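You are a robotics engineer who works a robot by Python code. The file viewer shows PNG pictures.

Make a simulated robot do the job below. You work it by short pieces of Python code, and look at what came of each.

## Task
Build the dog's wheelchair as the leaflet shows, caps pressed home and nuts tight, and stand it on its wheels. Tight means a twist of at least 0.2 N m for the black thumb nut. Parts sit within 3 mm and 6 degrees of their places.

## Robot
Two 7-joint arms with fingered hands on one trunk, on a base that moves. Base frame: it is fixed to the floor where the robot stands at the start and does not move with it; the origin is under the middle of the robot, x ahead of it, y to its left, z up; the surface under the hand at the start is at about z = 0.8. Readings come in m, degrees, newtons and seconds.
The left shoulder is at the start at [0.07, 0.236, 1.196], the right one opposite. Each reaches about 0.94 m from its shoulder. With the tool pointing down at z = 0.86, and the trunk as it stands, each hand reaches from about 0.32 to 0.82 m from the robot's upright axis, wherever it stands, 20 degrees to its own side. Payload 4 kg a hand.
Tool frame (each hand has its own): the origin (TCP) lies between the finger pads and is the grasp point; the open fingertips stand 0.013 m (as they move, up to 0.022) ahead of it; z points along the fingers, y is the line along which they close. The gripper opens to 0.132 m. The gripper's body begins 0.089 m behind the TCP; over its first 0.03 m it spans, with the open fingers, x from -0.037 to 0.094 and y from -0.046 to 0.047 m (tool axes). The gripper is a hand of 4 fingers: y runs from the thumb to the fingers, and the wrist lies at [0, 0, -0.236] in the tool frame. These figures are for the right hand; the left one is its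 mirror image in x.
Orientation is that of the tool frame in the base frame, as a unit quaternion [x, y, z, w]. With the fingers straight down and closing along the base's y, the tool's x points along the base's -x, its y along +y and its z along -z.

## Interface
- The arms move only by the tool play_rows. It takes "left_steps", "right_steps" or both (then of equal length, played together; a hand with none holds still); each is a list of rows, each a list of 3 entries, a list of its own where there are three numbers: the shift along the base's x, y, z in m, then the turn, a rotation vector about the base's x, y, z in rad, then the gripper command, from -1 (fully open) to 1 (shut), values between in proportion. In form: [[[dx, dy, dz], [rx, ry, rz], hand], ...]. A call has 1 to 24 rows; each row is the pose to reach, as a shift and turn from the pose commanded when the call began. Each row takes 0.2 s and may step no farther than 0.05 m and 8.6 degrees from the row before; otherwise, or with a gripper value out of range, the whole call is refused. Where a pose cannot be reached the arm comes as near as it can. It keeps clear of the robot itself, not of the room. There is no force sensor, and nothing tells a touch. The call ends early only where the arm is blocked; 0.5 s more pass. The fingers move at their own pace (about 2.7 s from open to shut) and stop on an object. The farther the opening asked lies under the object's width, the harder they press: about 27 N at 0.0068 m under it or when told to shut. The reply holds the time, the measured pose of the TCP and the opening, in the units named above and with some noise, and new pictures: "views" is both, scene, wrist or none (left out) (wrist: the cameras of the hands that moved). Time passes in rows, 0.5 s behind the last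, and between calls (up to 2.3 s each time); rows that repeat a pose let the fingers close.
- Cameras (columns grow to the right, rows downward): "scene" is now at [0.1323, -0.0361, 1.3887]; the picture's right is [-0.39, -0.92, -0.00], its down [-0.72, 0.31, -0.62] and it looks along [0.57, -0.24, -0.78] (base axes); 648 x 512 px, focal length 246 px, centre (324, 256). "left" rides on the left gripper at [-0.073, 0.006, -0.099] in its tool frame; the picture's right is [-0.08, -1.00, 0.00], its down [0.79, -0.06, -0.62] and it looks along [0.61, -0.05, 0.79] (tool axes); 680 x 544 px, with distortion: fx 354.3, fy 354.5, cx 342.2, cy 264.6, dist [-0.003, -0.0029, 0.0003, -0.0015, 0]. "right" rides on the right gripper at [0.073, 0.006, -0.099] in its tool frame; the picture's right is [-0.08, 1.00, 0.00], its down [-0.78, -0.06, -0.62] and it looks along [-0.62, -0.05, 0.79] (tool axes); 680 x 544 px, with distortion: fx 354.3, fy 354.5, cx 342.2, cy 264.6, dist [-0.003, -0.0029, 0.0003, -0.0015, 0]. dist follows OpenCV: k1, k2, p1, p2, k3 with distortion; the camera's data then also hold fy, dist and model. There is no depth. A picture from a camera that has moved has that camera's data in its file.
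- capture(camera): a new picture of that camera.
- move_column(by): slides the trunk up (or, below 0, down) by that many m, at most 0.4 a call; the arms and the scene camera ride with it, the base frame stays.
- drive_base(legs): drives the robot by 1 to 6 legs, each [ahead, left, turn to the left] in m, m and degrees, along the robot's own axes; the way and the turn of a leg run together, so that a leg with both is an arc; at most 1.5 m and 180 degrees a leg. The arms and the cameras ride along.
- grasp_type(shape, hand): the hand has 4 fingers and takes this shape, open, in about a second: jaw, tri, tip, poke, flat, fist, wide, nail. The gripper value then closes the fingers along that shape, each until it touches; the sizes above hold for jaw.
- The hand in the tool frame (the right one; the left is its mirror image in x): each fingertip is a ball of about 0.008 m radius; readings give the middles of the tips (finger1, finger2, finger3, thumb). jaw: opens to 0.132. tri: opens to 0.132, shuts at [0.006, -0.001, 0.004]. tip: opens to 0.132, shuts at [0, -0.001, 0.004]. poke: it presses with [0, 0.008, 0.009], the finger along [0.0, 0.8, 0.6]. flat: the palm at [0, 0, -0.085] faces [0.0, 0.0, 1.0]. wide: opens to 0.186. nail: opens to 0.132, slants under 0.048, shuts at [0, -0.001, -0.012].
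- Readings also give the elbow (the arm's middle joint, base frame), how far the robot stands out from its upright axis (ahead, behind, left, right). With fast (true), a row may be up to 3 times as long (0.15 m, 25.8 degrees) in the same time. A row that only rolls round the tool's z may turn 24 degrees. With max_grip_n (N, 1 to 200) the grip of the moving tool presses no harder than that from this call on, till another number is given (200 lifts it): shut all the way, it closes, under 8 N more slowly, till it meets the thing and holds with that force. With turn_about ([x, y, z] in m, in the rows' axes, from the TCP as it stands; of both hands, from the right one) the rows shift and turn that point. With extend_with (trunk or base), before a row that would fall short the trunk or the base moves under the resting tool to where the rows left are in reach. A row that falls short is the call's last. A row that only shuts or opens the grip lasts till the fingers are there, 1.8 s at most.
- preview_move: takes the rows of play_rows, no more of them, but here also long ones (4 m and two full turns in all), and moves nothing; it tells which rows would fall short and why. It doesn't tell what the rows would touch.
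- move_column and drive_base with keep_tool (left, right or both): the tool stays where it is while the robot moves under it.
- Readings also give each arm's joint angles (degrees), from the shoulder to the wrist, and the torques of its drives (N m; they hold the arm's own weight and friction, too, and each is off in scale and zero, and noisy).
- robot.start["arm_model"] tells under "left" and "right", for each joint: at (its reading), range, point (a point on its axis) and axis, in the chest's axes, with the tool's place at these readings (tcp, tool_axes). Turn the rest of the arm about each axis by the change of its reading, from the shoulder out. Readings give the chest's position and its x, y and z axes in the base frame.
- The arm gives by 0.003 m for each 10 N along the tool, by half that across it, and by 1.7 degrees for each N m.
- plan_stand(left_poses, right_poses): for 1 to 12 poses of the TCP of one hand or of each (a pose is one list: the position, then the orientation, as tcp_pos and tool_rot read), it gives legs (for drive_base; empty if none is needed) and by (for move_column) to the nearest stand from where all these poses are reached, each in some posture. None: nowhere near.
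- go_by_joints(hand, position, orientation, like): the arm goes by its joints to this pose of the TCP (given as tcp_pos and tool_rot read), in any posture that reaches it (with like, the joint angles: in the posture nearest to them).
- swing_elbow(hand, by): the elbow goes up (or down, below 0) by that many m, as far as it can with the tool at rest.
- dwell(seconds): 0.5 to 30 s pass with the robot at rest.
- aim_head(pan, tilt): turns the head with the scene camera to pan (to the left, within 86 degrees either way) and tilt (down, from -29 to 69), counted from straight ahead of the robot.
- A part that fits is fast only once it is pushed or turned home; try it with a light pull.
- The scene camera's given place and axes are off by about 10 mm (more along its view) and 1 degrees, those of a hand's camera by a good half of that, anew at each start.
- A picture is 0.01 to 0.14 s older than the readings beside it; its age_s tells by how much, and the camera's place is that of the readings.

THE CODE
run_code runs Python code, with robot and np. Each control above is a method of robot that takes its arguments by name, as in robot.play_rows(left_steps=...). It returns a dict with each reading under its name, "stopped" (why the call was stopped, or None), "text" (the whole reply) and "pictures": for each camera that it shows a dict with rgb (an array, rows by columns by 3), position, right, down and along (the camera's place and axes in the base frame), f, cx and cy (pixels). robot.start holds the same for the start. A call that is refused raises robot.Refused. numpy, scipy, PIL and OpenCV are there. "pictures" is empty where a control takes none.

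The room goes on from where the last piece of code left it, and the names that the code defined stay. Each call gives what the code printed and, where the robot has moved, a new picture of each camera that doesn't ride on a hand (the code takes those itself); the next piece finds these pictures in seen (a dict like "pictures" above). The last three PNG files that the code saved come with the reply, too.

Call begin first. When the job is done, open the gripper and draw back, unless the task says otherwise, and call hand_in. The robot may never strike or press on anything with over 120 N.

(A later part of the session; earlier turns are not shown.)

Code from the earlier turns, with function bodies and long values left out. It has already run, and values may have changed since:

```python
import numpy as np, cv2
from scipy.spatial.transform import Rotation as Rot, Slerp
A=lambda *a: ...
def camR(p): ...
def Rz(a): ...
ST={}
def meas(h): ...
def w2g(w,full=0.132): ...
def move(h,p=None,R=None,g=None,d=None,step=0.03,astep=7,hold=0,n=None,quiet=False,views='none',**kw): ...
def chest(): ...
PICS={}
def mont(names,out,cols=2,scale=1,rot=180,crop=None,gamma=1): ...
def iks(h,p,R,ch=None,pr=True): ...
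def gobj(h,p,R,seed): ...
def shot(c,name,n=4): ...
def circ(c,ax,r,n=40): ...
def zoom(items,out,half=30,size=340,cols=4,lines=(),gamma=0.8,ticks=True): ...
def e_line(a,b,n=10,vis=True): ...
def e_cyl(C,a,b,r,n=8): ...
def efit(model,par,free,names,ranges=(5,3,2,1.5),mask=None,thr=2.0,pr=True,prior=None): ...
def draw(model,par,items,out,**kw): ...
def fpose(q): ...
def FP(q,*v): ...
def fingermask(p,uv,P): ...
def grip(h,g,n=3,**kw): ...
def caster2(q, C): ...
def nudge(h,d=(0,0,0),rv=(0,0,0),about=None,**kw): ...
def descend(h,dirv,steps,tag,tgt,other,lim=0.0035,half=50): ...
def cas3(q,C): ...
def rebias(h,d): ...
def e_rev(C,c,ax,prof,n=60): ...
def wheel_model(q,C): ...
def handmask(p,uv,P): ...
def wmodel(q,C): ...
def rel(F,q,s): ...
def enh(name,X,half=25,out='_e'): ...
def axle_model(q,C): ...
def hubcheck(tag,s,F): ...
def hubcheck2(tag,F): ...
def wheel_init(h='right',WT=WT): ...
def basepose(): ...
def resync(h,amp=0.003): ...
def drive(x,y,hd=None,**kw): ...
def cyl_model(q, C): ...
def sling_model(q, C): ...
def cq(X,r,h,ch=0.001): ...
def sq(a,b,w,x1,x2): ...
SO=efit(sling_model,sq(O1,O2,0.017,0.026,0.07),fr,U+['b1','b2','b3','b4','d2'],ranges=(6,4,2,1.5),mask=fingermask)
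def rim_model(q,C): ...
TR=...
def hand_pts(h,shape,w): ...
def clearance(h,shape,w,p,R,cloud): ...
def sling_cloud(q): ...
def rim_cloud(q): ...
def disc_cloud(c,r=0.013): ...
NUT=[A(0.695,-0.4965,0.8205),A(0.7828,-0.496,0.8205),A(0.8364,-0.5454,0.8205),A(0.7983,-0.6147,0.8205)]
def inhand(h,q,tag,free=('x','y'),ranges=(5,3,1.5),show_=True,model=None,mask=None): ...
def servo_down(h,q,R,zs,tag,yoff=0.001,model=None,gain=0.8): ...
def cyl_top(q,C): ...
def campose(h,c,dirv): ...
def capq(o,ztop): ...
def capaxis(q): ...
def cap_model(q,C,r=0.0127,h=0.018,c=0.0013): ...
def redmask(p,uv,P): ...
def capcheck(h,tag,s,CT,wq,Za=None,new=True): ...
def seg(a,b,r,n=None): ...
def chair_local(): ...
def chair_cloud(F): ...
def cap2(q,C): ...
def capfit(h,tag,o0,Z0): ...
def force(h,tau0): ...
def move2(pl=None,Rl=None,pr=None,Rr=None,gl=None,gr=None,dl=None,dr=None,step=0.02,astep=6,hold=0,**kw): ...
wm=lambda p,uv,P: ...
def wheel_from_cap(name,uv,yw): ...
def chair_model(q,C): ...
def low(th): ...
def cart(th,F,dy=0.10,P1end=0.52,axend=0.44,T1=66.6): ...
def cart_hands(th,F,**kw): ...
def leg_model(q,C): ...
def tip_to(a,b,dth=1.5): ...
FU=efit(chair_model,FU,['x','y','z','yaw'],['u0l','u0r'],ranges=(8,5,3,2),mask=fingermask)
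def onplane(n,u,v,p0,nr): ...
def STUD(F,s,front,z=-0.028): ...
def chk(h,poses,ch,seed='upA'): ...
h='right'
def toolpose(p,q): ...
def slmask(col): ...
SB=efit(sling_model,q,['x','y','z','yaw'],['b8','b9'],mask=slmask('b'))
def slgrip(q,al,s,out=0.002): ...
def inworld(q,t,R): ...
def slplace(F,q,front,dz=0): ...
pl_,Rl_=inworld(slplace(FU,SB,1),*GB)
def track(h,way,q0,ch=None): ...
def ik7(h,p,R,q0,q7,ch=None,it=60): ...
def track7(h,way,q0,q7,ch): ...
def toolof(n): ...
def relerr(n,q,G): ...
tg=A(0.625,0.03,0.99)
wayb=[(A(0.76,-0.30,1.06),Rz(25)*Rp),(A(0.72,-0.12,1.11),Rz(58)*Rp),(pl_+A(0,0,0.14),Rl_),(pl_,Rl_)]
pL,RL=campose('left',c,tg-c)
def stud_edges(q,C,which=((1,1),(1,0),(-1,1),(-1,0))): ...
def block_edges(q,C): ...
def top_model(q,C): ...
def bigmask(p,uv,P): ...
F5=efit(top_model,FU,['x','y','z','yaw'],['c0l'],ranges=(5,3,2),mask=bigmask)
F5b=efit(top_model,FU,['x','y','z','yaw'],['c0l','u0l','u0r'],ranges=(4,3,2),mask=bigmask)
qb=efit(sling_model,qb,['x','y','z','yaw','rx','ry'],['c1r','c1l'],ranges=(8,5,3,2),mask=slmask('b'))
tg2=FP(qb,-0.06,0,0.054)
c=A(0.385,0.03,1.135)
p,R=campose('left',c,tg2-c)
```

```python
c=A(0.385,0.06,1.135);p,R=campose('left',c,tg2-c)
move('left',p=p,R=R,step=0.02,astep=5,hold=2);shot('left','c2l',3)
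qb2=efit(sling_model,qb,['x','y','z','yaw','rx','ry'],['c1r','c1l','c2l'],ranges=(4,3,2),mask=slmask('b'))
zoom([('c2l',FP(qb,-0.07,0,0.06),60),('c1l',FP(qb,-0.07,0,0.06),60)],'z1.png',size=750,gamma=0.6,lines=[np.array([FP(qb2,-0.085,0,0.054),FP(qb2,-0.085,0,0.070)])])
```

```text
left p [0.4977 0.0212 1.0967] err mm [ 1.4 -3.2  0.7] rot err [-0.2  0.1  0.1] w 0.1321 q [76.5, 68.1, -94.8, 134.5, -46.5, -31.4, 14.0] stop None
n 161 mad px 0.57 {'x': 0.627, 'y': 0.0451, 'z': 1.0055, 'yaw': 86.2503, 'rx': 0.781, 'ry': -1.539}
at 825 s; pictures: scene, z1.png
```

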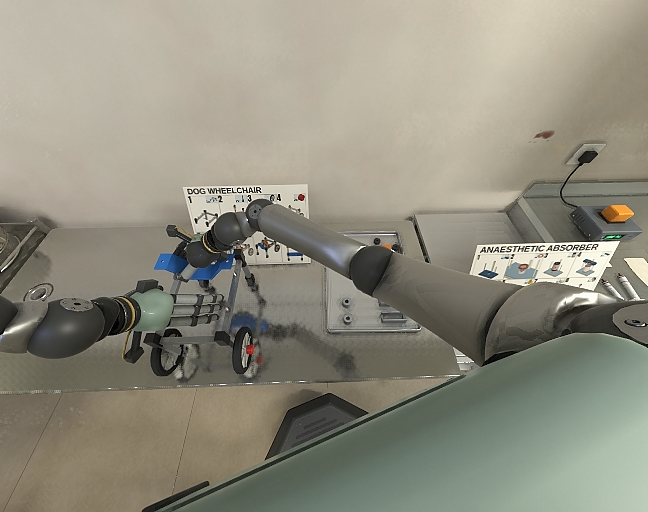

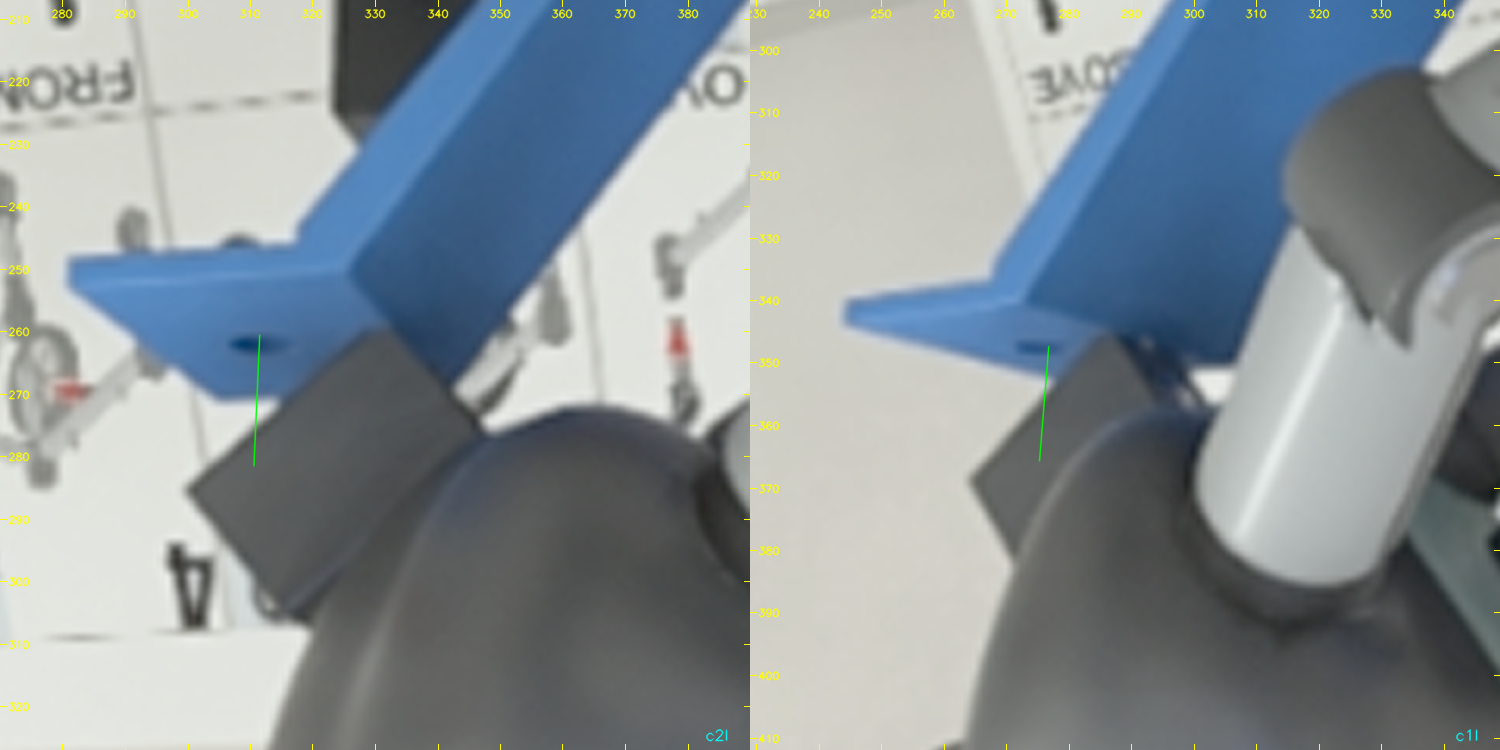

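```python
src='''
_shot0=globals().get('_shot0',shot)
def shot(c,name,n=3):
    p=_shot0(c,name,n);p['hs']={k:(ST[k+'_shape'],ST[k+'_gripper_width']) for k in('left','right')};return p
def occl(p,uv,P,mg=0.004):
    ok=np.ones(len(P),bool);C=p['position'];d=P-C;L=np.linalg.norm(d,axis=1);d=d/L[:,None]
    for k in('left','right'):
        sh,w=p.get('hs',{}).get(k,('jaw',0.132));pt,Rt=p['both'][k];S_=hand_pts(k,sh if sh in('jaw','tri') else 'tip',w)
        if k==p['cam']: S_=S_[:-5]
        c=pt+Rt.apply(S_[:,:3])-C;t=np.clip(d@c.T,0,L[:,None]);dist=np.sqrt(np.maximum((c*c).sum(1)[None]-2*t*(d@c.T)+t*t,0))
        ok&=(dist>S_[:,3]+mg).all(1)
    return ok
def colmask(p,dil=7):
    a=np.asarray(p['rgb'],float)
    k=((a[...,2]>a[...,0]*1.5+10)&(a[...,2]>70))|((a[...,0]>a[...,2]*1.9+10)&(a[...,0]>90))
    return cv2.dilate(k.astype(np.uint8),np.ones((dil,dil),np.uint8))
def chmask(p,uv,P):
    k=colmask(p);u=np.clip(uv[:,0].round().astype(int),0,679);v=np.clip(uv[:,1].round().astype(int),0,543)
    ok=occl(p,uv,P)&(k[v,u]==0)
    if p['hs'][p['cam']][1]>0.12: ok&=bigmask(p,uv,P)
    return ok
def recam(n,F,model,mask,ranges=(4,2.5,1.5),sig=(0.0015,0.25),pr=True):
    """move the camera of picture n so that the model at F fits"""
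    p=PICS[n]
    if 'pose0' not in p: p['pose0']=(p['position'].copy(),camR(p))
    p['position']=p['pose0'][0].copy();p['right'],p['down'],p['along']=p['pose0'][1].T
    C=p['position'];base=model(F,C)
    def m(q,C_):
        R=Rot.from_rotvec([q['a'],q['b'],q['c']],degrees=True).as_matrix();t=A(q['x'],q['y'],q['z'])
        return [((P-C)@R.T+C+t,Tg@R.T,v) for P,Tg,v in base]
    q=efit(m,dict(x=0.,y=0.,z=0.,a=0.,b=0.,c=0.),list('xyzabc'),[n],ranges=ranges,mask=mask,prior=dict(x=sig[0],y=sig[0],z=sig[0],a=sig[1],b=sig[1],c=sig[1]),pr=pr)
    R=Rot.from_rotvec([q['a'],q['b'],q['c']],degrees=True).as_matrix();t=A(q['x'],q['y'],q['z'])
    p['position']=C-R.T@t;p['right'],p['down'],p['along']=(R.T@p['pose0'][1]).T
    return q
def slm(col):
    m0=slmask(col)
    return lambda p,uv,P: m0(p,uv,P)&occl(p,uv,P,0.001)
def holes(q,F,front):
    o,M=fpose(F);out=[]
    for s in(1,-1):
        d=FP(q,s*0.085,0,q['D']-0.004)-STUD(F,s,front);out.append(np.round(d*1000,1))
    print('hole bottom minus stud top, mm: left',out[0],'right',out[1]);return np.array(out)/1000
def moveq(h,q,qt,**kw):
    """move the hand so that the held part goes from pose q to pose qt"""
    o,M=fpose(q);o2,M2=fpose(qt);dR=Rot.from_matrix(M2@M.T)
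    return nudge(h,d=o2-o,rv=dR.as_rotvec(degrees=True),about=o,**kw)
'''
open('lib20.py','w').write(src);exec(src)
F5=F5b
qt=slplace(F5,SB,1,0.0265);qt['ry']=0.7
moveq(h,qb2,dict(qt,z=qt['z']+0.02),step=0.01)
c=A(0.40,0.10,1.11);p,R=campose('left',c,A(0.625,0.03,0.99)-c);print(p,clearance('left','jaw',0.132,p,R,chair_cloud(F5))[0])
move('left',p=p,R=R,step=0.02,astep=5)
move(h,d=A(0,0,-0.02),step=0.005,hold=2)
def slmeas(tag,q,F,front,col,extra_=()):
    shot('left',tag+'l',3);shot('right',tag+'r',3)
    for n in(tag+'l',tag+'r'): recam(n,F,top_model,chmask)
    q=efit(sling_model,q,['x','y','z','yaw','rx','ry'],[tag+'l',tag+'r',*extra_],ranges=(6,4,2.5,1.5),mask=slm(col));e=holes(q,F,front)
    both=lambda _,C:sling_model(q,C)+top_model(F,C)
    draw(both,None,[(tag+'r',(340,200),200),(tag+'l',FP(q,0,0,0.02),150)],'z1.png',size=760)
    ls=[circ(STUD(F,s,front),(0,0,1),0.0025,16) for s in(1,-1)]
    zoom([(tag+'r',STUD(F,1,front),40),(tag+'l',STUD(F,1,front),45),(tag+'l',STUD(F,-1,front),45)],'z2.png',size=500,lines=ls)
    return q,e
qb,e=slmeas('c3',qt,F5,1,'b')
```

```text
right p [0.6297 0.0927 1.0017] err mm [-0.4 -0.8 -0.3] rot err [ 0.1 -0.1 -0.3] w 0.0455 q [45.0, -2.3, -50.2, 56.3, -45.2, -21.3, 118.2] stop None
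[0.5036 0.0678 1.0517] 0.03362745585536126
left p [0.5036 0.0667 1.0505] err mm [ 0.  -1.1 -1.2] rot err [-0.2  0.1 -0.1] w 0.1321 q [76.4, 64.8, -95.5, 123.3, -53.1, -23.8, 12.2] stop None
right p [0.6303 0.0941 0.9812] err mm [ 0.2  0.6 -0.8] rot err [ 0.3 -0.  -0.4] w 0.0455 q [44.6, -3.3, -50.9, 52.5, -43.1, -19.3, 115.6] stop None
n 126 mad px 0.28 {'x': -0.0003, 'y': -0.0, 'z': -0.0004, 'a': -0.0311, 'b': -0.203, 'c': -0.0241}
n 62 mad px 0.41 {'x': 0.0013, 'y': -0.0006, 'z': 0.0001, 'a': 0.2127, 'b': 0.1078, 'c': -0.1974}
n 100 mad px 0.45 {'x': 0.6258, 'y': 0.0478, 'z': 0.9535, 'yaw': 86.4434, 'rx': -0.2505, 'ry': 0.0899}
hole bottom minus stud top, mm: left [-1.5  2.3  6.2] right [-1.3  2.3  6.5]
at 829 s; pictures: scene, z1.png, z2.png
```

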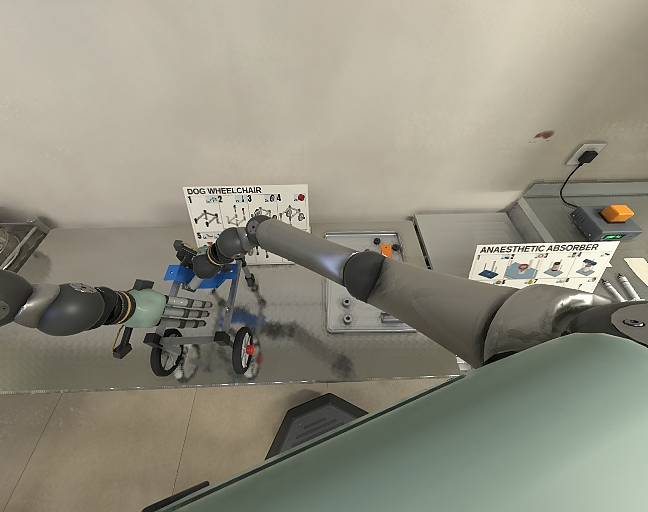

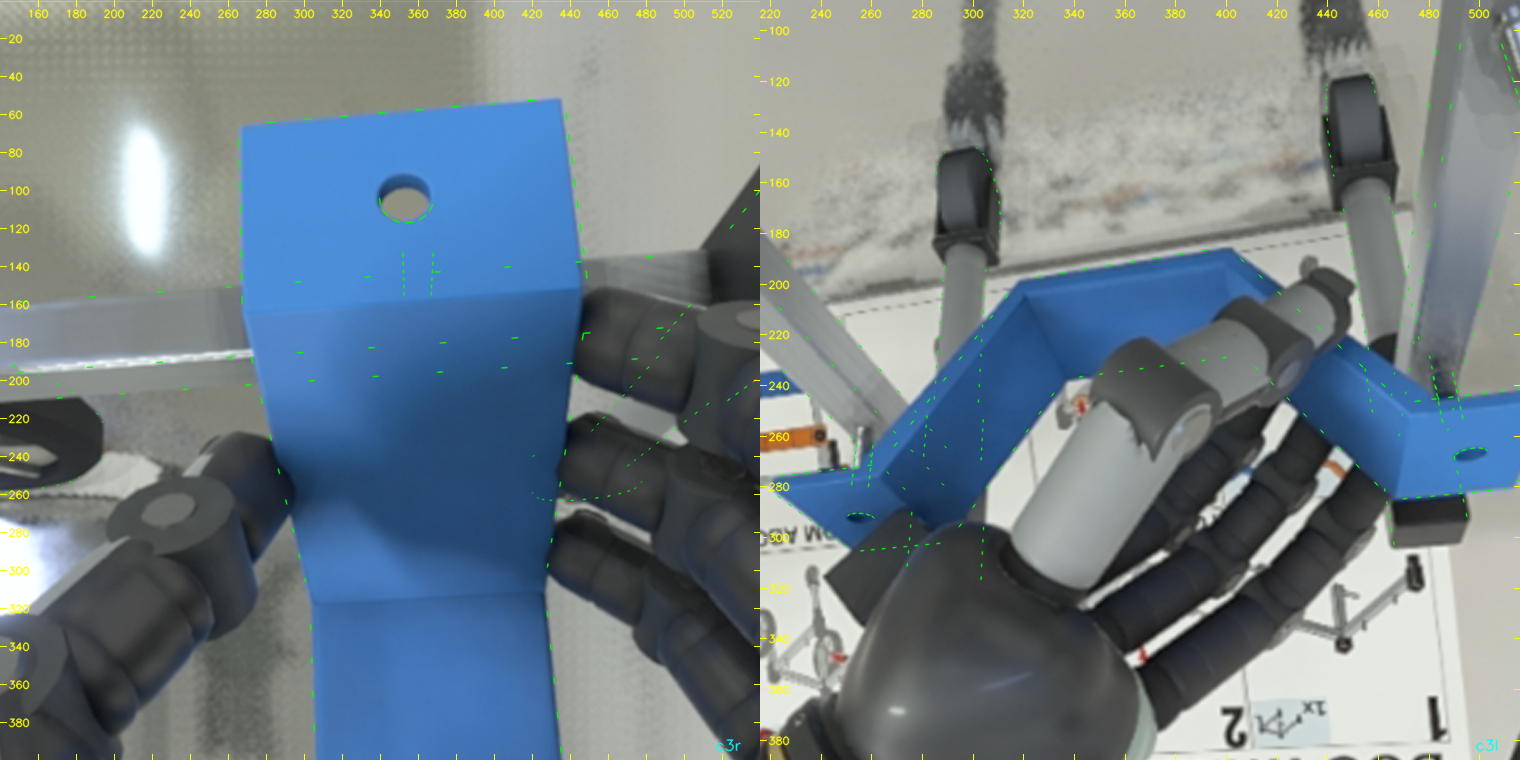

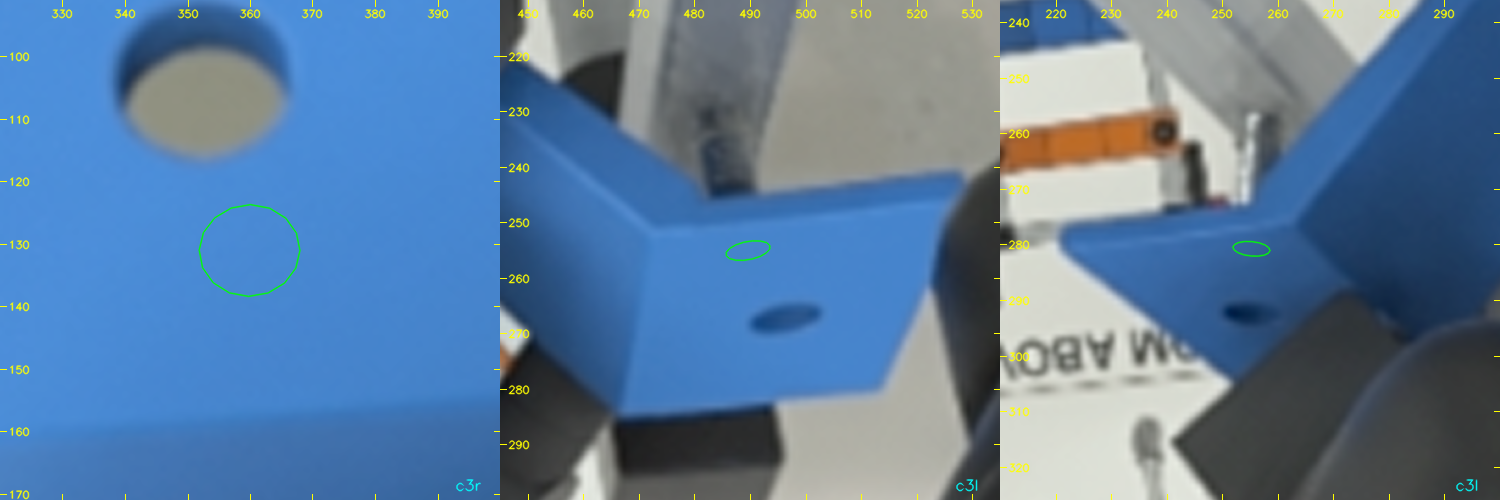

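```python
d=A(0.0017,-0.0023,-0.004)
move(h,d=d,step=0.002,hold=2)
q=dict(qb,x=qb['x']+d[0],y=qb['y']+d[1],z=qb['z']+d[2])
qb,e=slmeas('c4',q,F5,1,'b')
```

```text
right p [0.6312 0.0904 0.9786] err mm [-0.6 -0.8  0.6] rot err [ 0.3 -0.  -0.4] w 0.0455 q [44.5, -3.2, -50.9, 51.9, -42.9, -18.7, 115.0] stop None
n 127 mad px 0.38 {'x': -0.0003, 'y': 0.0002, 'z': -0.0004, 'a': -0.1509, 'b': -0.1175, 'c': 0.0417}
n 62 mad px 0.29 {'x': -0.0005, 'y': -0.0003, 'z': -0.0026, 'a': 0.1808, 'b': -0.0137, 'c': -0.101}
n 76 mad px 0.28 {'x': 0.6289, 'y': 0.046, 'z': 0.9492, 'yaw': 86.2862, 'rx': -0.753, 'ry': 0.0036}
hole bottom minus stud top, mm: left [1.5 0.4 2.1] right [1.2 0.5 2.1]
at 830 s; pictures: scene, z1.png, z2.png
```

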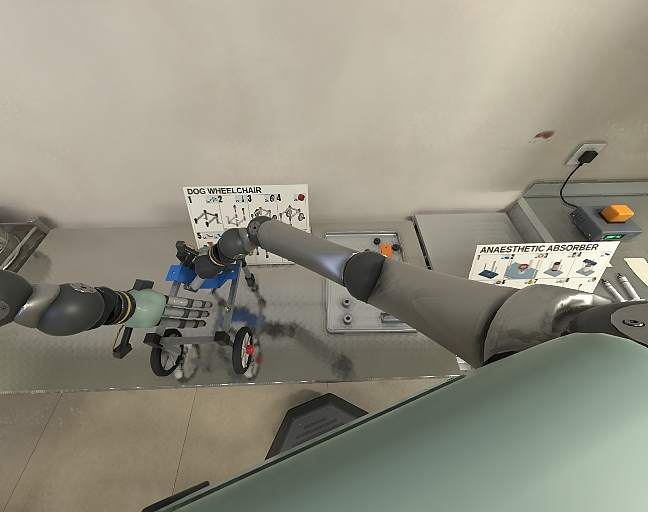

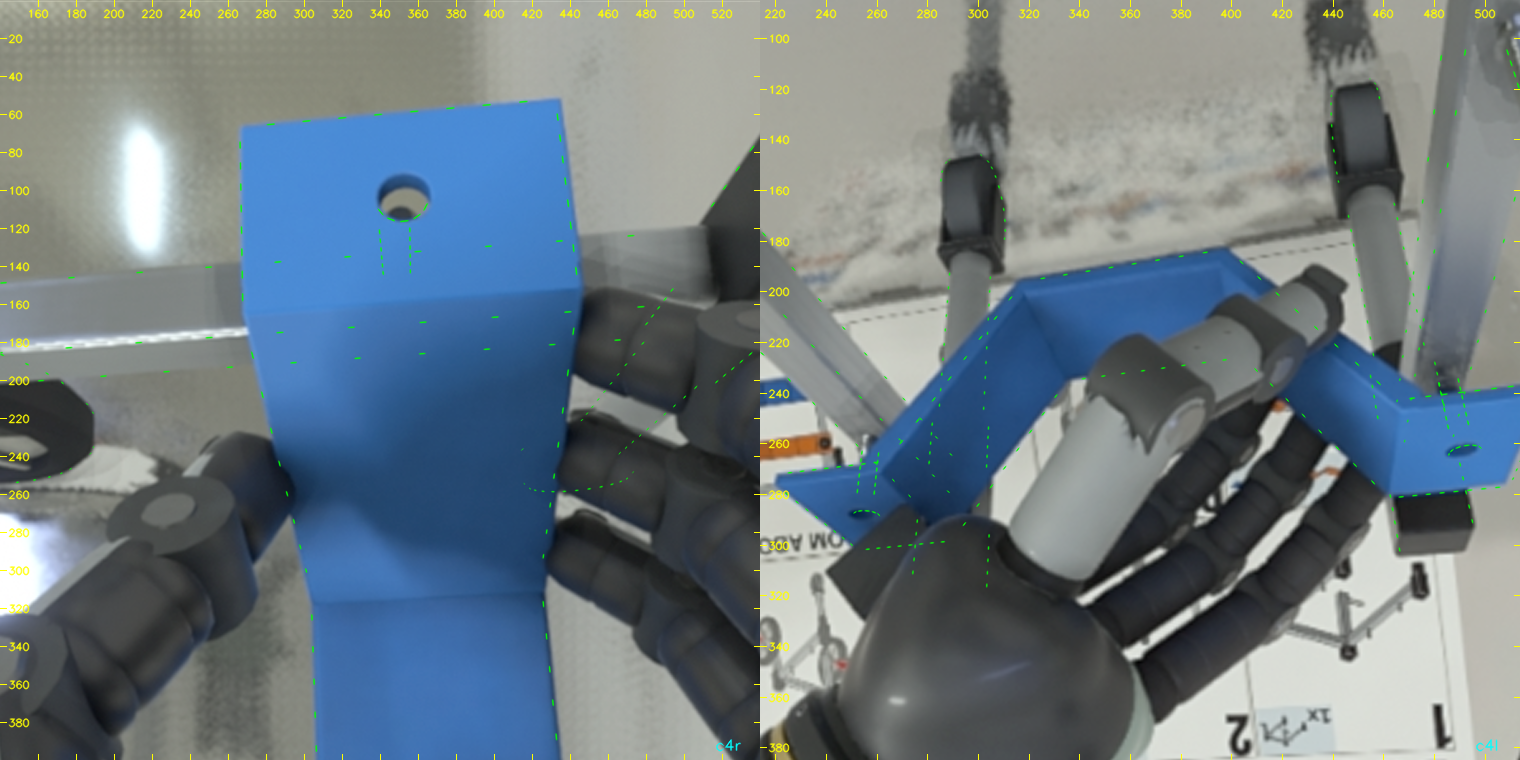

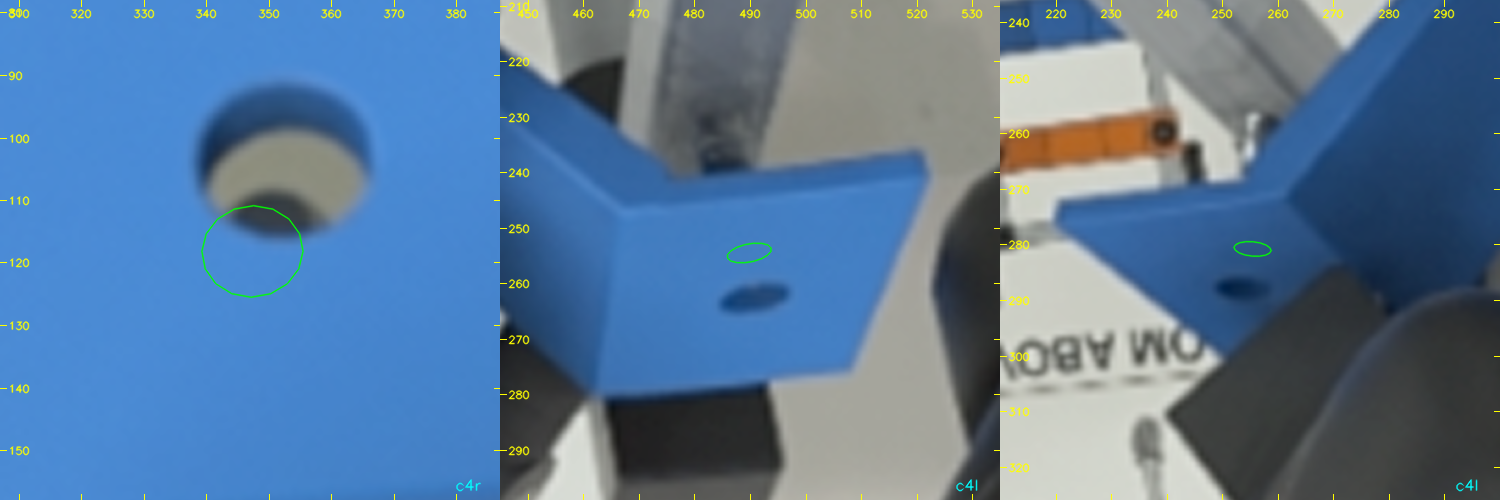

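```python
def imshift(n0,n1,box):
    a=np.asarray(PICS[n0]['rgb'],float);b=np.asarray(PICS[n1]['rgb'],float)
    f=lambda x:(x[...,2]-x[...,0])[box[1]:box[3],box[0]:box[2]].astype(np.float32)
    (dx,dy),_=cv2.phaseCorrelate(f(a),f(b),cv2.createHanningWindow((box[2]-box[0],box[3]-box[1]),cv2.CV_32F));return round(dx,1),round(dy,1)
its=[];tau=np.array(ST[h+'_joint torques'])
for i in range(3):
    move(h,d=A(0,0,-0.0025),step=0.0015,hold=1,quiet=True);shot('left','c5l%d'%i,2);shot('right','c5r%d'%i,2)
    s=imshift('c4r','c5r%d'%i,(250,30,460,125));print(i,meas(h)[0],np.round(force(h,tau),1),s,ST[h+'_gripper_width'])
    its+=[('c5r%d'%i,(352,105),40),('c5l%d'%i,STUD(F5,1,1),40),('c5l%d'%i,STUD(F5,-1,1),40)]
    if np.hypot(*s)>3: break
zoom(its,'z1.png',size=400,cols=3)
```

```text
0 [0.6323 0.0902 0.9761] [ 0.3  1.  -0.2] (0.1, -0.0) 0.0455
1 [0.6318 0.0914 0.9726] [0.1 0.4 0.2] (-0.1, -0.1) 0.0455
2 [0.6325 0.0901 0.9692] [ 0.2  1.9 -0.8] (0.0, -0.2) 0.0455
at 832 s; pictures: scene, z1.png
```

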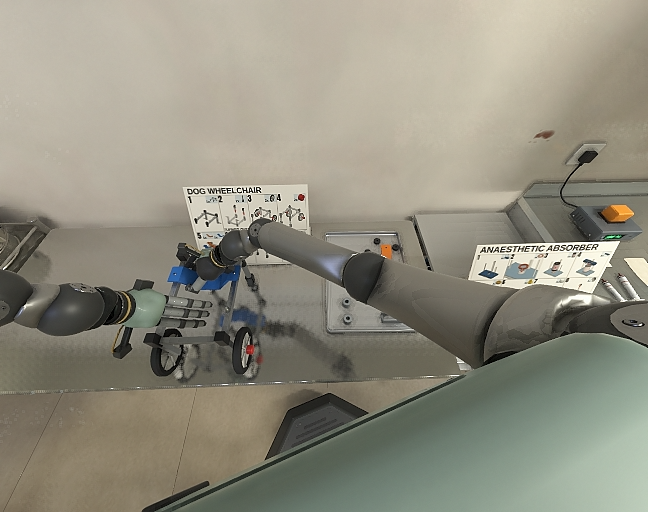

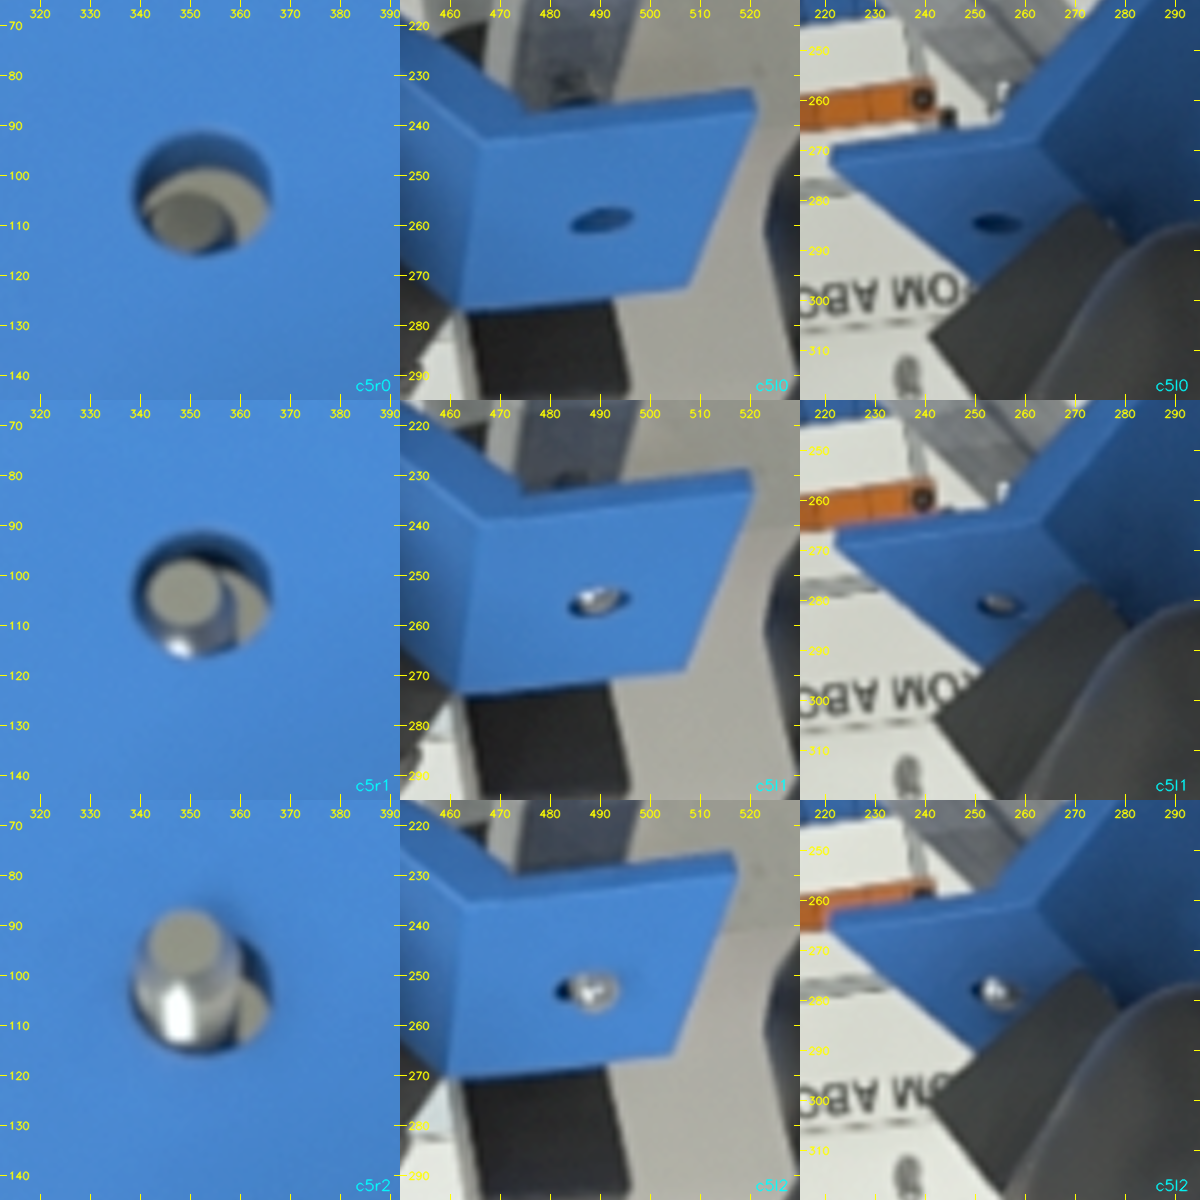

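```python
its=[]
for i,d in enumerate([A(-0.0007,0.0004,-0.004),A(0,0,-0.004),A(0,0,-0.003),A(0,0,-0.002)]):
    move(h,d=d,step=0.002,hold=1,quiet=True);shot('left','c6l%d'%i,2);shot('right','c6r%d'%i,2)
    s=imshift('c4r','c6r%d'%i,(240,120,300,220));print(i,meas(h)[0],np.round(force(h,tau),1),s,ST[h+'_gripper_width'])
    its+=[('c6r%d'%i,(352,105),100),('c6l%d'%i,STUD(F5,1,1,-0.015),50),('c6l%d'%i,STUD(F5,-1,1,-0.015),50)]
    if np.hypot(*s)>3 or np.linalg.norm(force(h,tau))>6: break
zoom(its[-6:],'z1.png',size=480,cols=3)
```

```text
0 [0.6312 0.0914 0.9649] [ 0.2  2.2 -1.3] (0.1, 0.1) 0.0455
1 [0.6317 0.0925 0.9623] [-0.1  0.9 -0.6] (0.7, -0.3) 0.0455
2 [0.6323 0.0921 0.9587] [-0.2  0.7 -0.2] (-0.8, -1.4) 0.0455
3 [0.6317 0.093  0.9561] [-0.2  0.5  0.4] (-0.5, 0.3) 0.0455
at 836 s; pictures: scene, z1.png
```

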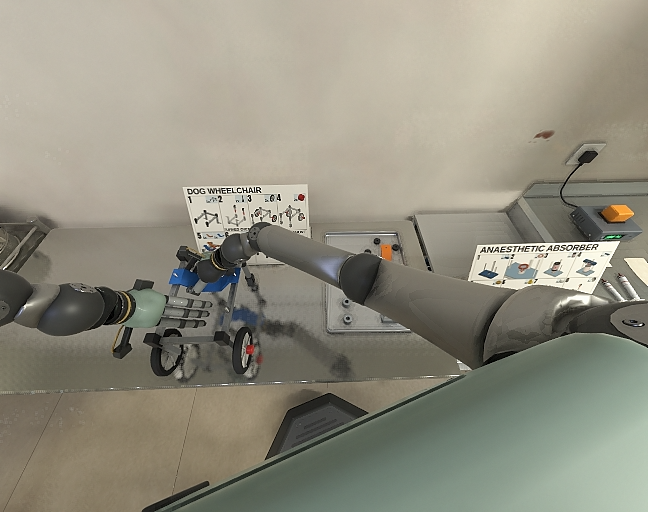

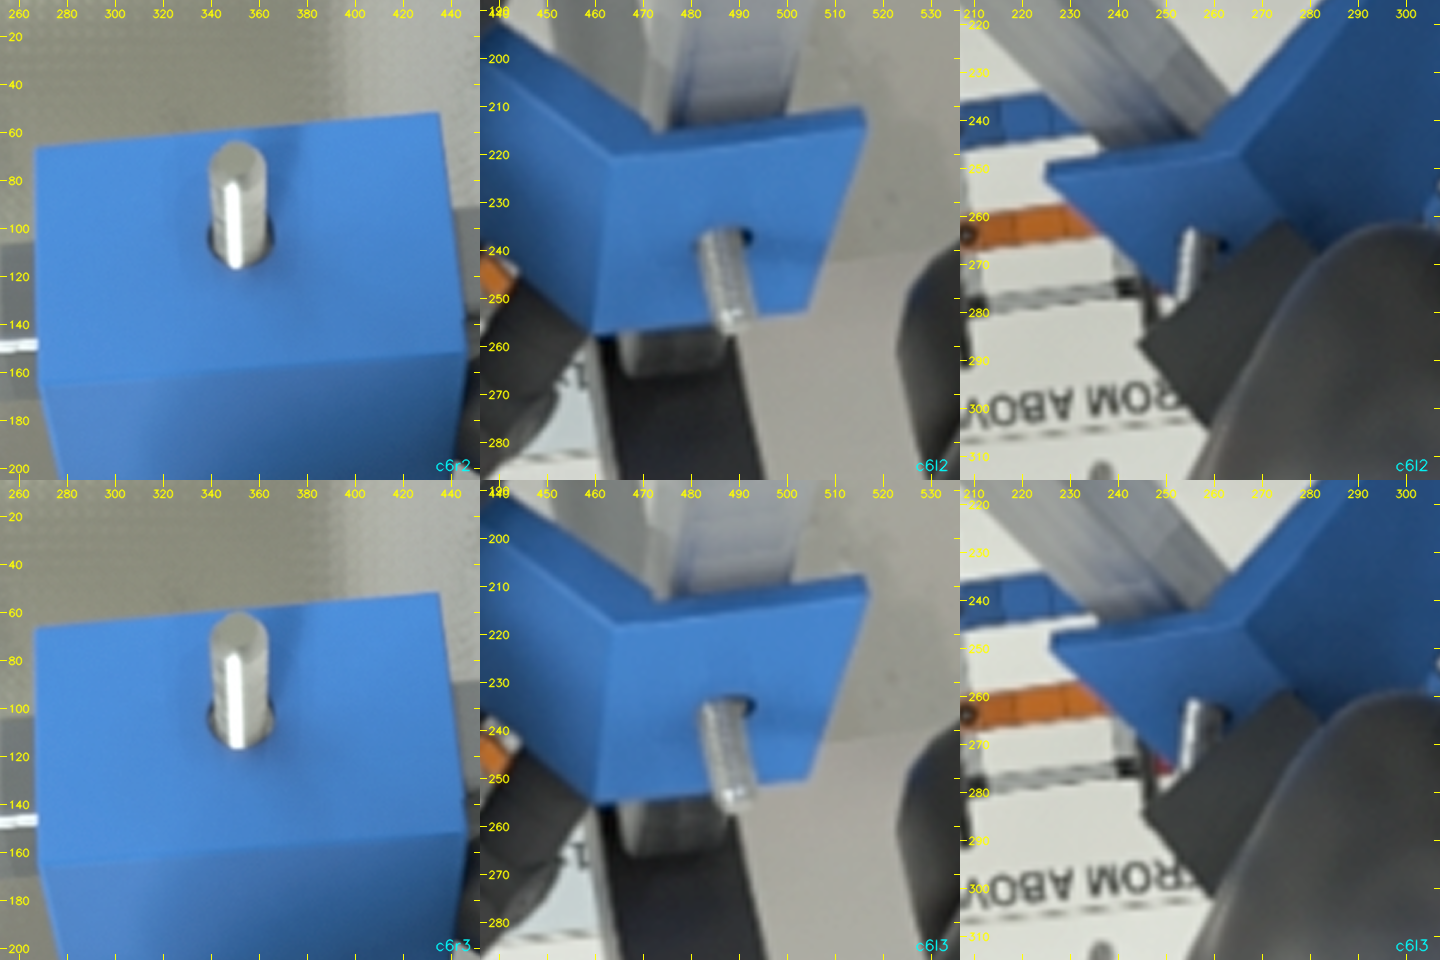

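```python
move(h,d=A(0,-0.0005,0),quiet=True)
grip(h,w2g(0.062),n=5)
move(h,d=A(0,-0.006,0.03),step=0.006,quiet=True)
move(h,d=A(0,-0.02,0.07),step=0.02,hold=1)
shot('left','c7l');shot('right','c7r')
F6=efit(top_model,F5,['x','y','z','yaw'],['c7l','c7r'],ranges=(4,3,2),mask=chmask)
qb=efit(sling_model,slplace(F6,SB,1),['x','y','z','yaw','rx','ry'],['c7l','c7r'],ranges=(4,3,2),mask=slm('b'));holes(qb,F6,1)
both=lambda _,C:sling_model(qb,C)+top_model(F6,C)
draw(both,None,[('c7r',(340,272),272),('c7l',FP(qb,0,0,0.02),170)],'z1.png',size=760)
```

```text
grip right 0.0614 [[0.0229, 0.0394, 0.0046], [0.0001, 0.0379, 0.0046], [-0.023, 0.0388, 0.0055], [0.0002, -0.0412, 0.0036]] [0.6316, 0.0927, 0.9559]
right p [0.6314 0.0654 1.0579] err mm [0.3 0.3 0.4] rot err [ 0.1 -0.1 -0. ] w 0.0614 q [45.2, 2.4, -46.2, 68.8, -53.8, -26.5, 126.5] stop None
n 270 mad px 0.63 {'x': 0.4433, 'y': 0.0577, 'z': 0.9693, 'yaw': -3.8978}
n 138 mad px 0.33 {'x': 0.6281, 'y': 0.0462, 'z': 0.9273, 'yaw': 85.8975, 'rx': -0.1856, 'ry': -0.0702}
hole bottom minus stud top, mm: left [  0.4   1.  -19.4] right [ -0.2   1.  -19.6]
at 841 s; pictures: scene, z1.png
```

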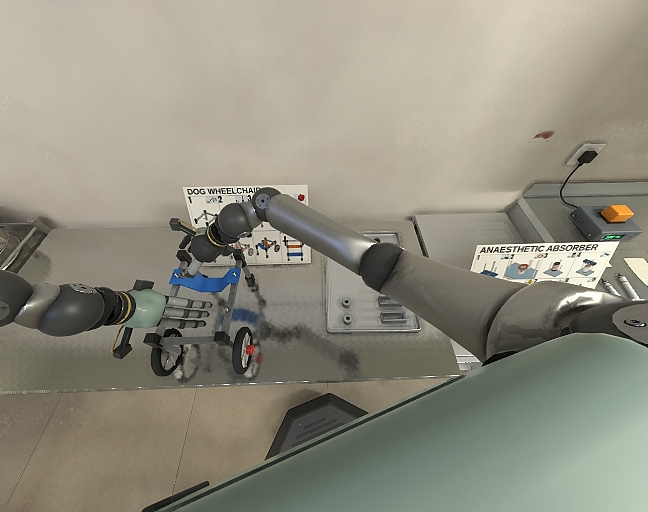

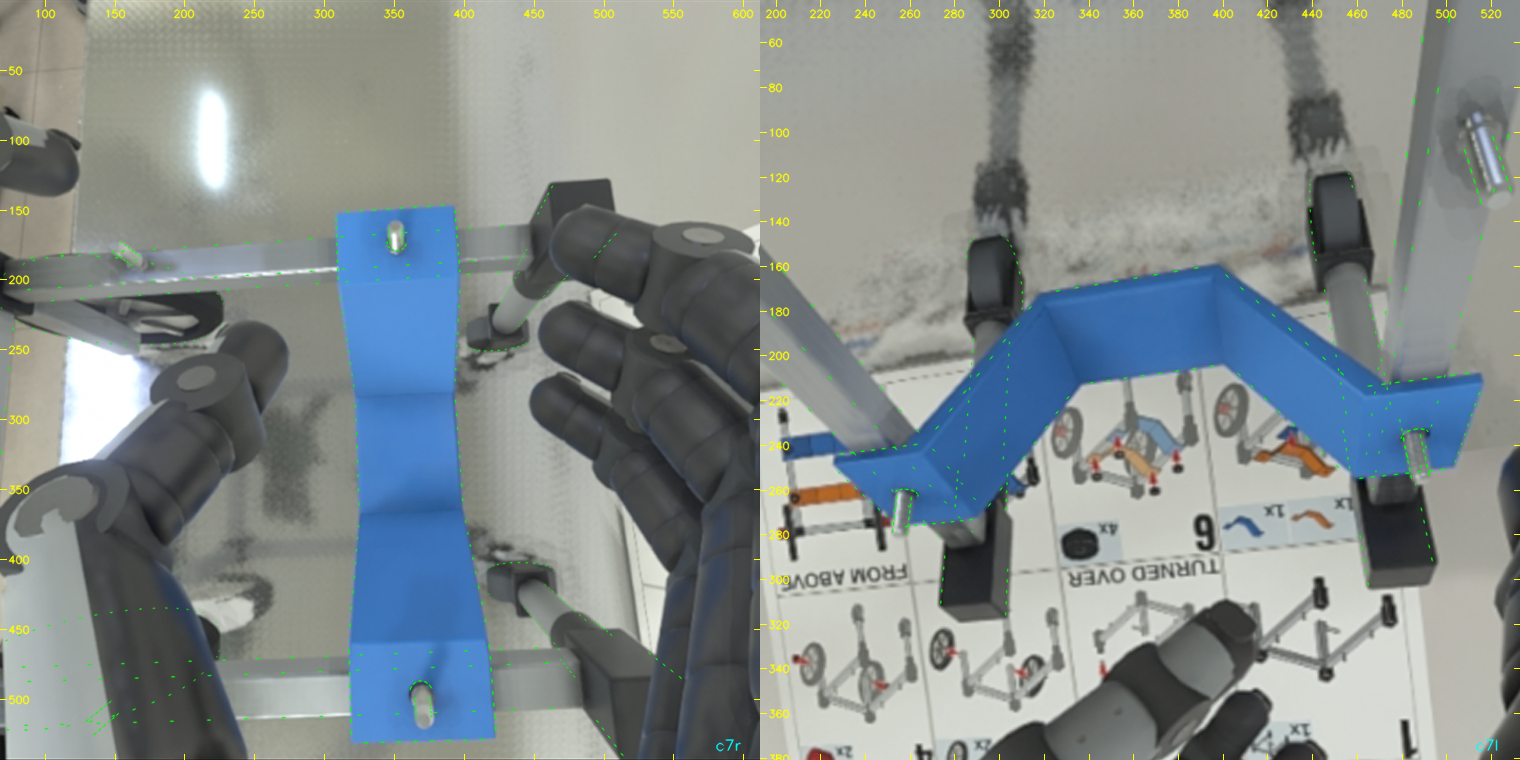

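```python
SO.update(w=0.018,t=0.004,rh=0.004,xh=0.085,x3=0.10,z=0.8097)
cloud=np.vstack([rim_cloud(TR)]+[disc_cloud(n) for n in NUT]+[seg((0.48,-0.50,0.835),(0.61,-0.50,0.835),0.003),seg((0.48,-0.56,0.835),(0.61,-0.56,0.835),0.003)])
for al,s in[(42,0.029),(41,0.029),(43,0.030)]:
    t,R=slgrip(SO,al,s);p,Rw=inworld(SO,t,R)
    print(al,s,t,[t+R.apply(A(x,0,0.0047)) for x in(-0.023,0.023)])
    print('   ',clearance('right','jaw',0.05,p,Rw,cloud),clearance('right','jaw',0.05,p,Rw,sling_cloud(SO))[0])
GO=slgrip(SO,42,0.029)
po,Ro=inworld(SO,*GO);plo,Rlo=inworld(slplace(F6,SO,0),*GO)
print(clearance('right','jaw',0.05,plo,Rlo,np.vstack([chair_cloud(F6),sling_cloud(qb)])))
wayo=[(po,Ro),(po+A(-0.0,0,0.12),Ro),(A(0.74,-0.32,1.07),Rz(28)*Ro),(A(0.66,-0.12,1.11),Rz(62)*Ro),(plo+A(0,0,0.13),Rlo),(plo,Rlo)]
for q7 in(145,160):
    print(q7);track7('right',wayo,A(18,29,-51,72,20,-39,145),q7,chest())
iks('right',po,Ro)
for c in [A(0.33,0.22,1.11),A(0.30,0.16,1.11),A(0.66,0.25,1.11)]:
    p,R=campose('left',c,A(0.518,0.04,0.99)-c);print(c,p,clearance('left','jaw',0.132,p,R,chair_cloud(F6))[0]);iks('left',p,R)
```

```text
42 0.029 [ 0.0463 -0.001   0.0224] [array([ 0.0324, -0.001 ,  0.0035]), array([ 0.0666, -0.001 ,  0.0343])]
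    (np.float64(0.012915140237134115), array([-0.023 ,  0.0483, -0.017 ]), array([ 0.7036, -0.6258,  0.8221])) 0.007632751029082601
41 0.029 [ 0.0464 -0.001   0.0224] [array([ 0.0321, -0.001 ,  0.0038]), array([ 0.0668, -0.001 ,  0.034 ])]
    (np.float64(0.01309822864648586), array([-0.023 ,  0.0483, -0.017 ]), array([ 0.7036, -0.6258,  0.8221])) 0.007634020387543388
43 0.03 [ 0.047 -0.001  0.023] [array([ 0.0334, -0.001 ,  0.0039]), array([ 0.067 , -0.001 ,  0.0353])]
    (np.float64(0.012938036459550729), array([-0.023 ,  0.0483, -0.017 ]), array([ 0.7036, -0.6258,  0.8221])) 0.007760682463873597
(np.float64(0.002410081559135557), array([0.023, 0.033, 0.005]), array([0.5589, 0.1253, 0.9716]))
145
   [ -2.  37. -20.  82.  -1. -36. 145.] 0.0 27 [ 0.28 -0.67  1.16]
   [ -9.  35.  -0. 102. -17. -52. 145.] 0.0 27 [ 0.25 -0.68  1.16]
   [ 12.  13.   1. 109. -57. -69. 145.] 0.0 27 [ 0.33 -0.53  1.12]
   [ 24. -13.   5. 100. -84. -75. 145.] 0.0711 0 [ 0.35 -0.37  1.15]
   [ 43.  -5. -48.  81. -65. -44. 145.] 0.0 18 [ 0.44 -0.37  1.21]
   [ 50.   1. -78.  70. -37. -24. 145.] 0.0 24 [ 0.47 -0.39  1.23]
160
   [  4.  46. -37.  82.   1. -36. 160.] 0.0 12 [ 0.31 -0.7   1.2 ]
   [ -6.  47. -11. 102. -17. -50. 160.] 0.0 12 [ 0.28 -0.72  1.2 ]
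   [ 15.  24.  -9. 109. -59. -64. 160.] 0.0 12 [ 0.36 -0.59  1.15]
   [ 30.  10. -20. 102. -81. -57. 160.] 0.0 3 [ 0.41 -0.48  1.16]
   [ 57.   2. -68.  83. -56. -30. 160.] 0.0 12 [ 0.5  -0.39  1.27]
   [ 61.   2. -95.  72. -30. -16. 160.] 0.0 12 [ 0.5  -0.38  1.27]
   cur [ -1.  40. -25.  82.  -0. -36. 150.] margin 62 elbow [ 0.29 -0.68  1.17]
   nat [  23.   55.  -69.   82.    3.  -37. -179.] margin 62 elbow [ 0.37 -0.72  1.25]
   upA [  35.   57.  -87.   81.    4.  -37. -169.] margin 60 elbow [ 0.4  -0.72  1.27]
   upB [ 60. -20. 124.  82.  -1. -44. -16.] margin 3 elbow [ 0.46 -0.32  1.26]
   hor [ -5.  10.  12.  81.  -4. -38. 106.] margin 33 elbow [ 0.23 -0.55  1.1 ]
[0.33 0.22 1.11] [0.4099 0.1435 1.056 ] 0.05718799584001775
   cur [ 60.  87. -81. 122. -48.  -0. -32.] margin 22 elbow [0.05 0.32 1.42]
   upC [-38. 109.   2. 124. -26.   4. -26.] margin 20 elbow [0.1  0.32 1.51]
   upB [110.   0. 133. 121.  70.  -6.   3.] margin 14 elbow [0.41 0.08 1.54]
   hor [ 14.  84. -31. 122. -53.  -1. -34.] margin 22 elbow [0.04 0.32 1.4 ]
[0.3  0.16 1.11] [0.3961 0.1071 1.0541] 0.04440726801001406
   cur [ 56.  87. -81. 133. -45. -16. -13.] margin 11 elbow [0.05 0.32 1.42]
   upC [-40. 109.   3. 134. -24. -14.  -9.] margin 10 elbow [0.1  0.32 1.51]
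   upB [109.  -6. 136. 132.  70. -20.  11.] margin 11 elbow [0.42 0.04 1.54]
   hor [  4.  84. -25. 133. -51. -17. -14.] margin 11 elbow [0.03 0.31 1.39]
[0.66 0.25 1.11] [0.5983 0.1588 1.0549] 0.053782059739543434
   none
at 841 s; pictures: none, as the robot has not moved
```

```python
GO=slgrip(SO,42,0.030);po,Ro=inworld(SO,*GO)
c=A(0.33,0.21,1.11);p,R=campose('left',c,A(0.518,0.04,0.99)-c)
move('left',d=A(0,0,0.02),quiet=True);move('left',p=p+A(0,0,0.02),R=R,astep=5,quiet=True);move('left',p=p,hold=1)
move(h,p=pl_+A(0,0,0.15),g=w2g(0.05),quiet=True)
for p,R in[(A(0.72,-0.12,1.11),Rz(58)*Ro),(A(0.76,-0.30,1.06),Rz(28)*Ro),(po+A(0,0,0.13),Ro)]:
    move(h,p=p,R=R,step=0.025,astep=5)
shot(h,'o0')
move(h,p=po+A(-0.005,0,0.05),step=0.02,hold=2);shot(h,'o1')
q=efit(sling_model,SO,['x','y','z','yaw'],['o0','o1'],mask=slm('o'))
q_=efit(sling_model,q,['x','y','z','yaw','D','x1','x2','w'],['o0','o1'],mask=slm('o'))
draw(sling_model,q,[('o0',(345,272),272),('o1',(345,272),272)],'z1.png',size=700)
```

```text
left p [0.413  0.1362 1.0543] err mm [ 1.3  0.  -0.5] rot err [-0.2  0.1  0.4] w 0.1321 q [72.9, 86.5, -95.0, 123.9, -46.9, -2.3, -29.2] stop None
right p [ 0.7232 -0.1198  1.1088] err mm [ 3.2  0.2 -1.2] rot err [ 0.1 -0.2 -0.1] w 0.0498 q [40.3, 18.3, -33.2, 93.9, -66.9, -48.4, 161.2] stop None
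right p [ 0.7583 -0.3024  1.0594] err mm [-1.7 -2.4 -0.6] rot err [ 0.2 -0.2 -0.2] w 0.0498 q [15.6, 19.3, -9.7, 105.2, -48.5, -65.7, 147.9] stop None
right p [ 0.737  -0.5593  0.9632] err mm [-0.2 -0.4  0.4] rot err [ 0.2 -0.1 -0.1] w 0.0498 q [-8.9, 37.1, -0.3, 104.3, -19.9, -53.4, 149.1] stop None
right p [ 0.7312 -0.5601  0.8826] err mm [-1.  -1.2 -0.2] rot err [0.2 0.  0.1] w 0.0498 q [-8.4, 35.5, -9.4, 93.1, -5.6, -43.7, 141.4] stop None
n 103 mad px 0.29 {'x': 0.6873, 'y': -0.5535, 'z': 0.8186, 'yaw': -4.8267}
n 108 mad px 0.22 {'x': 0.6888, 'y': -0.5535, 'z': 0.8139, 'yaw': -4.8867, 'D': 0.0374, 'x1': 0.0292, 'x2': 0.0691, 'w': 0.0186}
at 855 s; pictures: scene, z1.png
```

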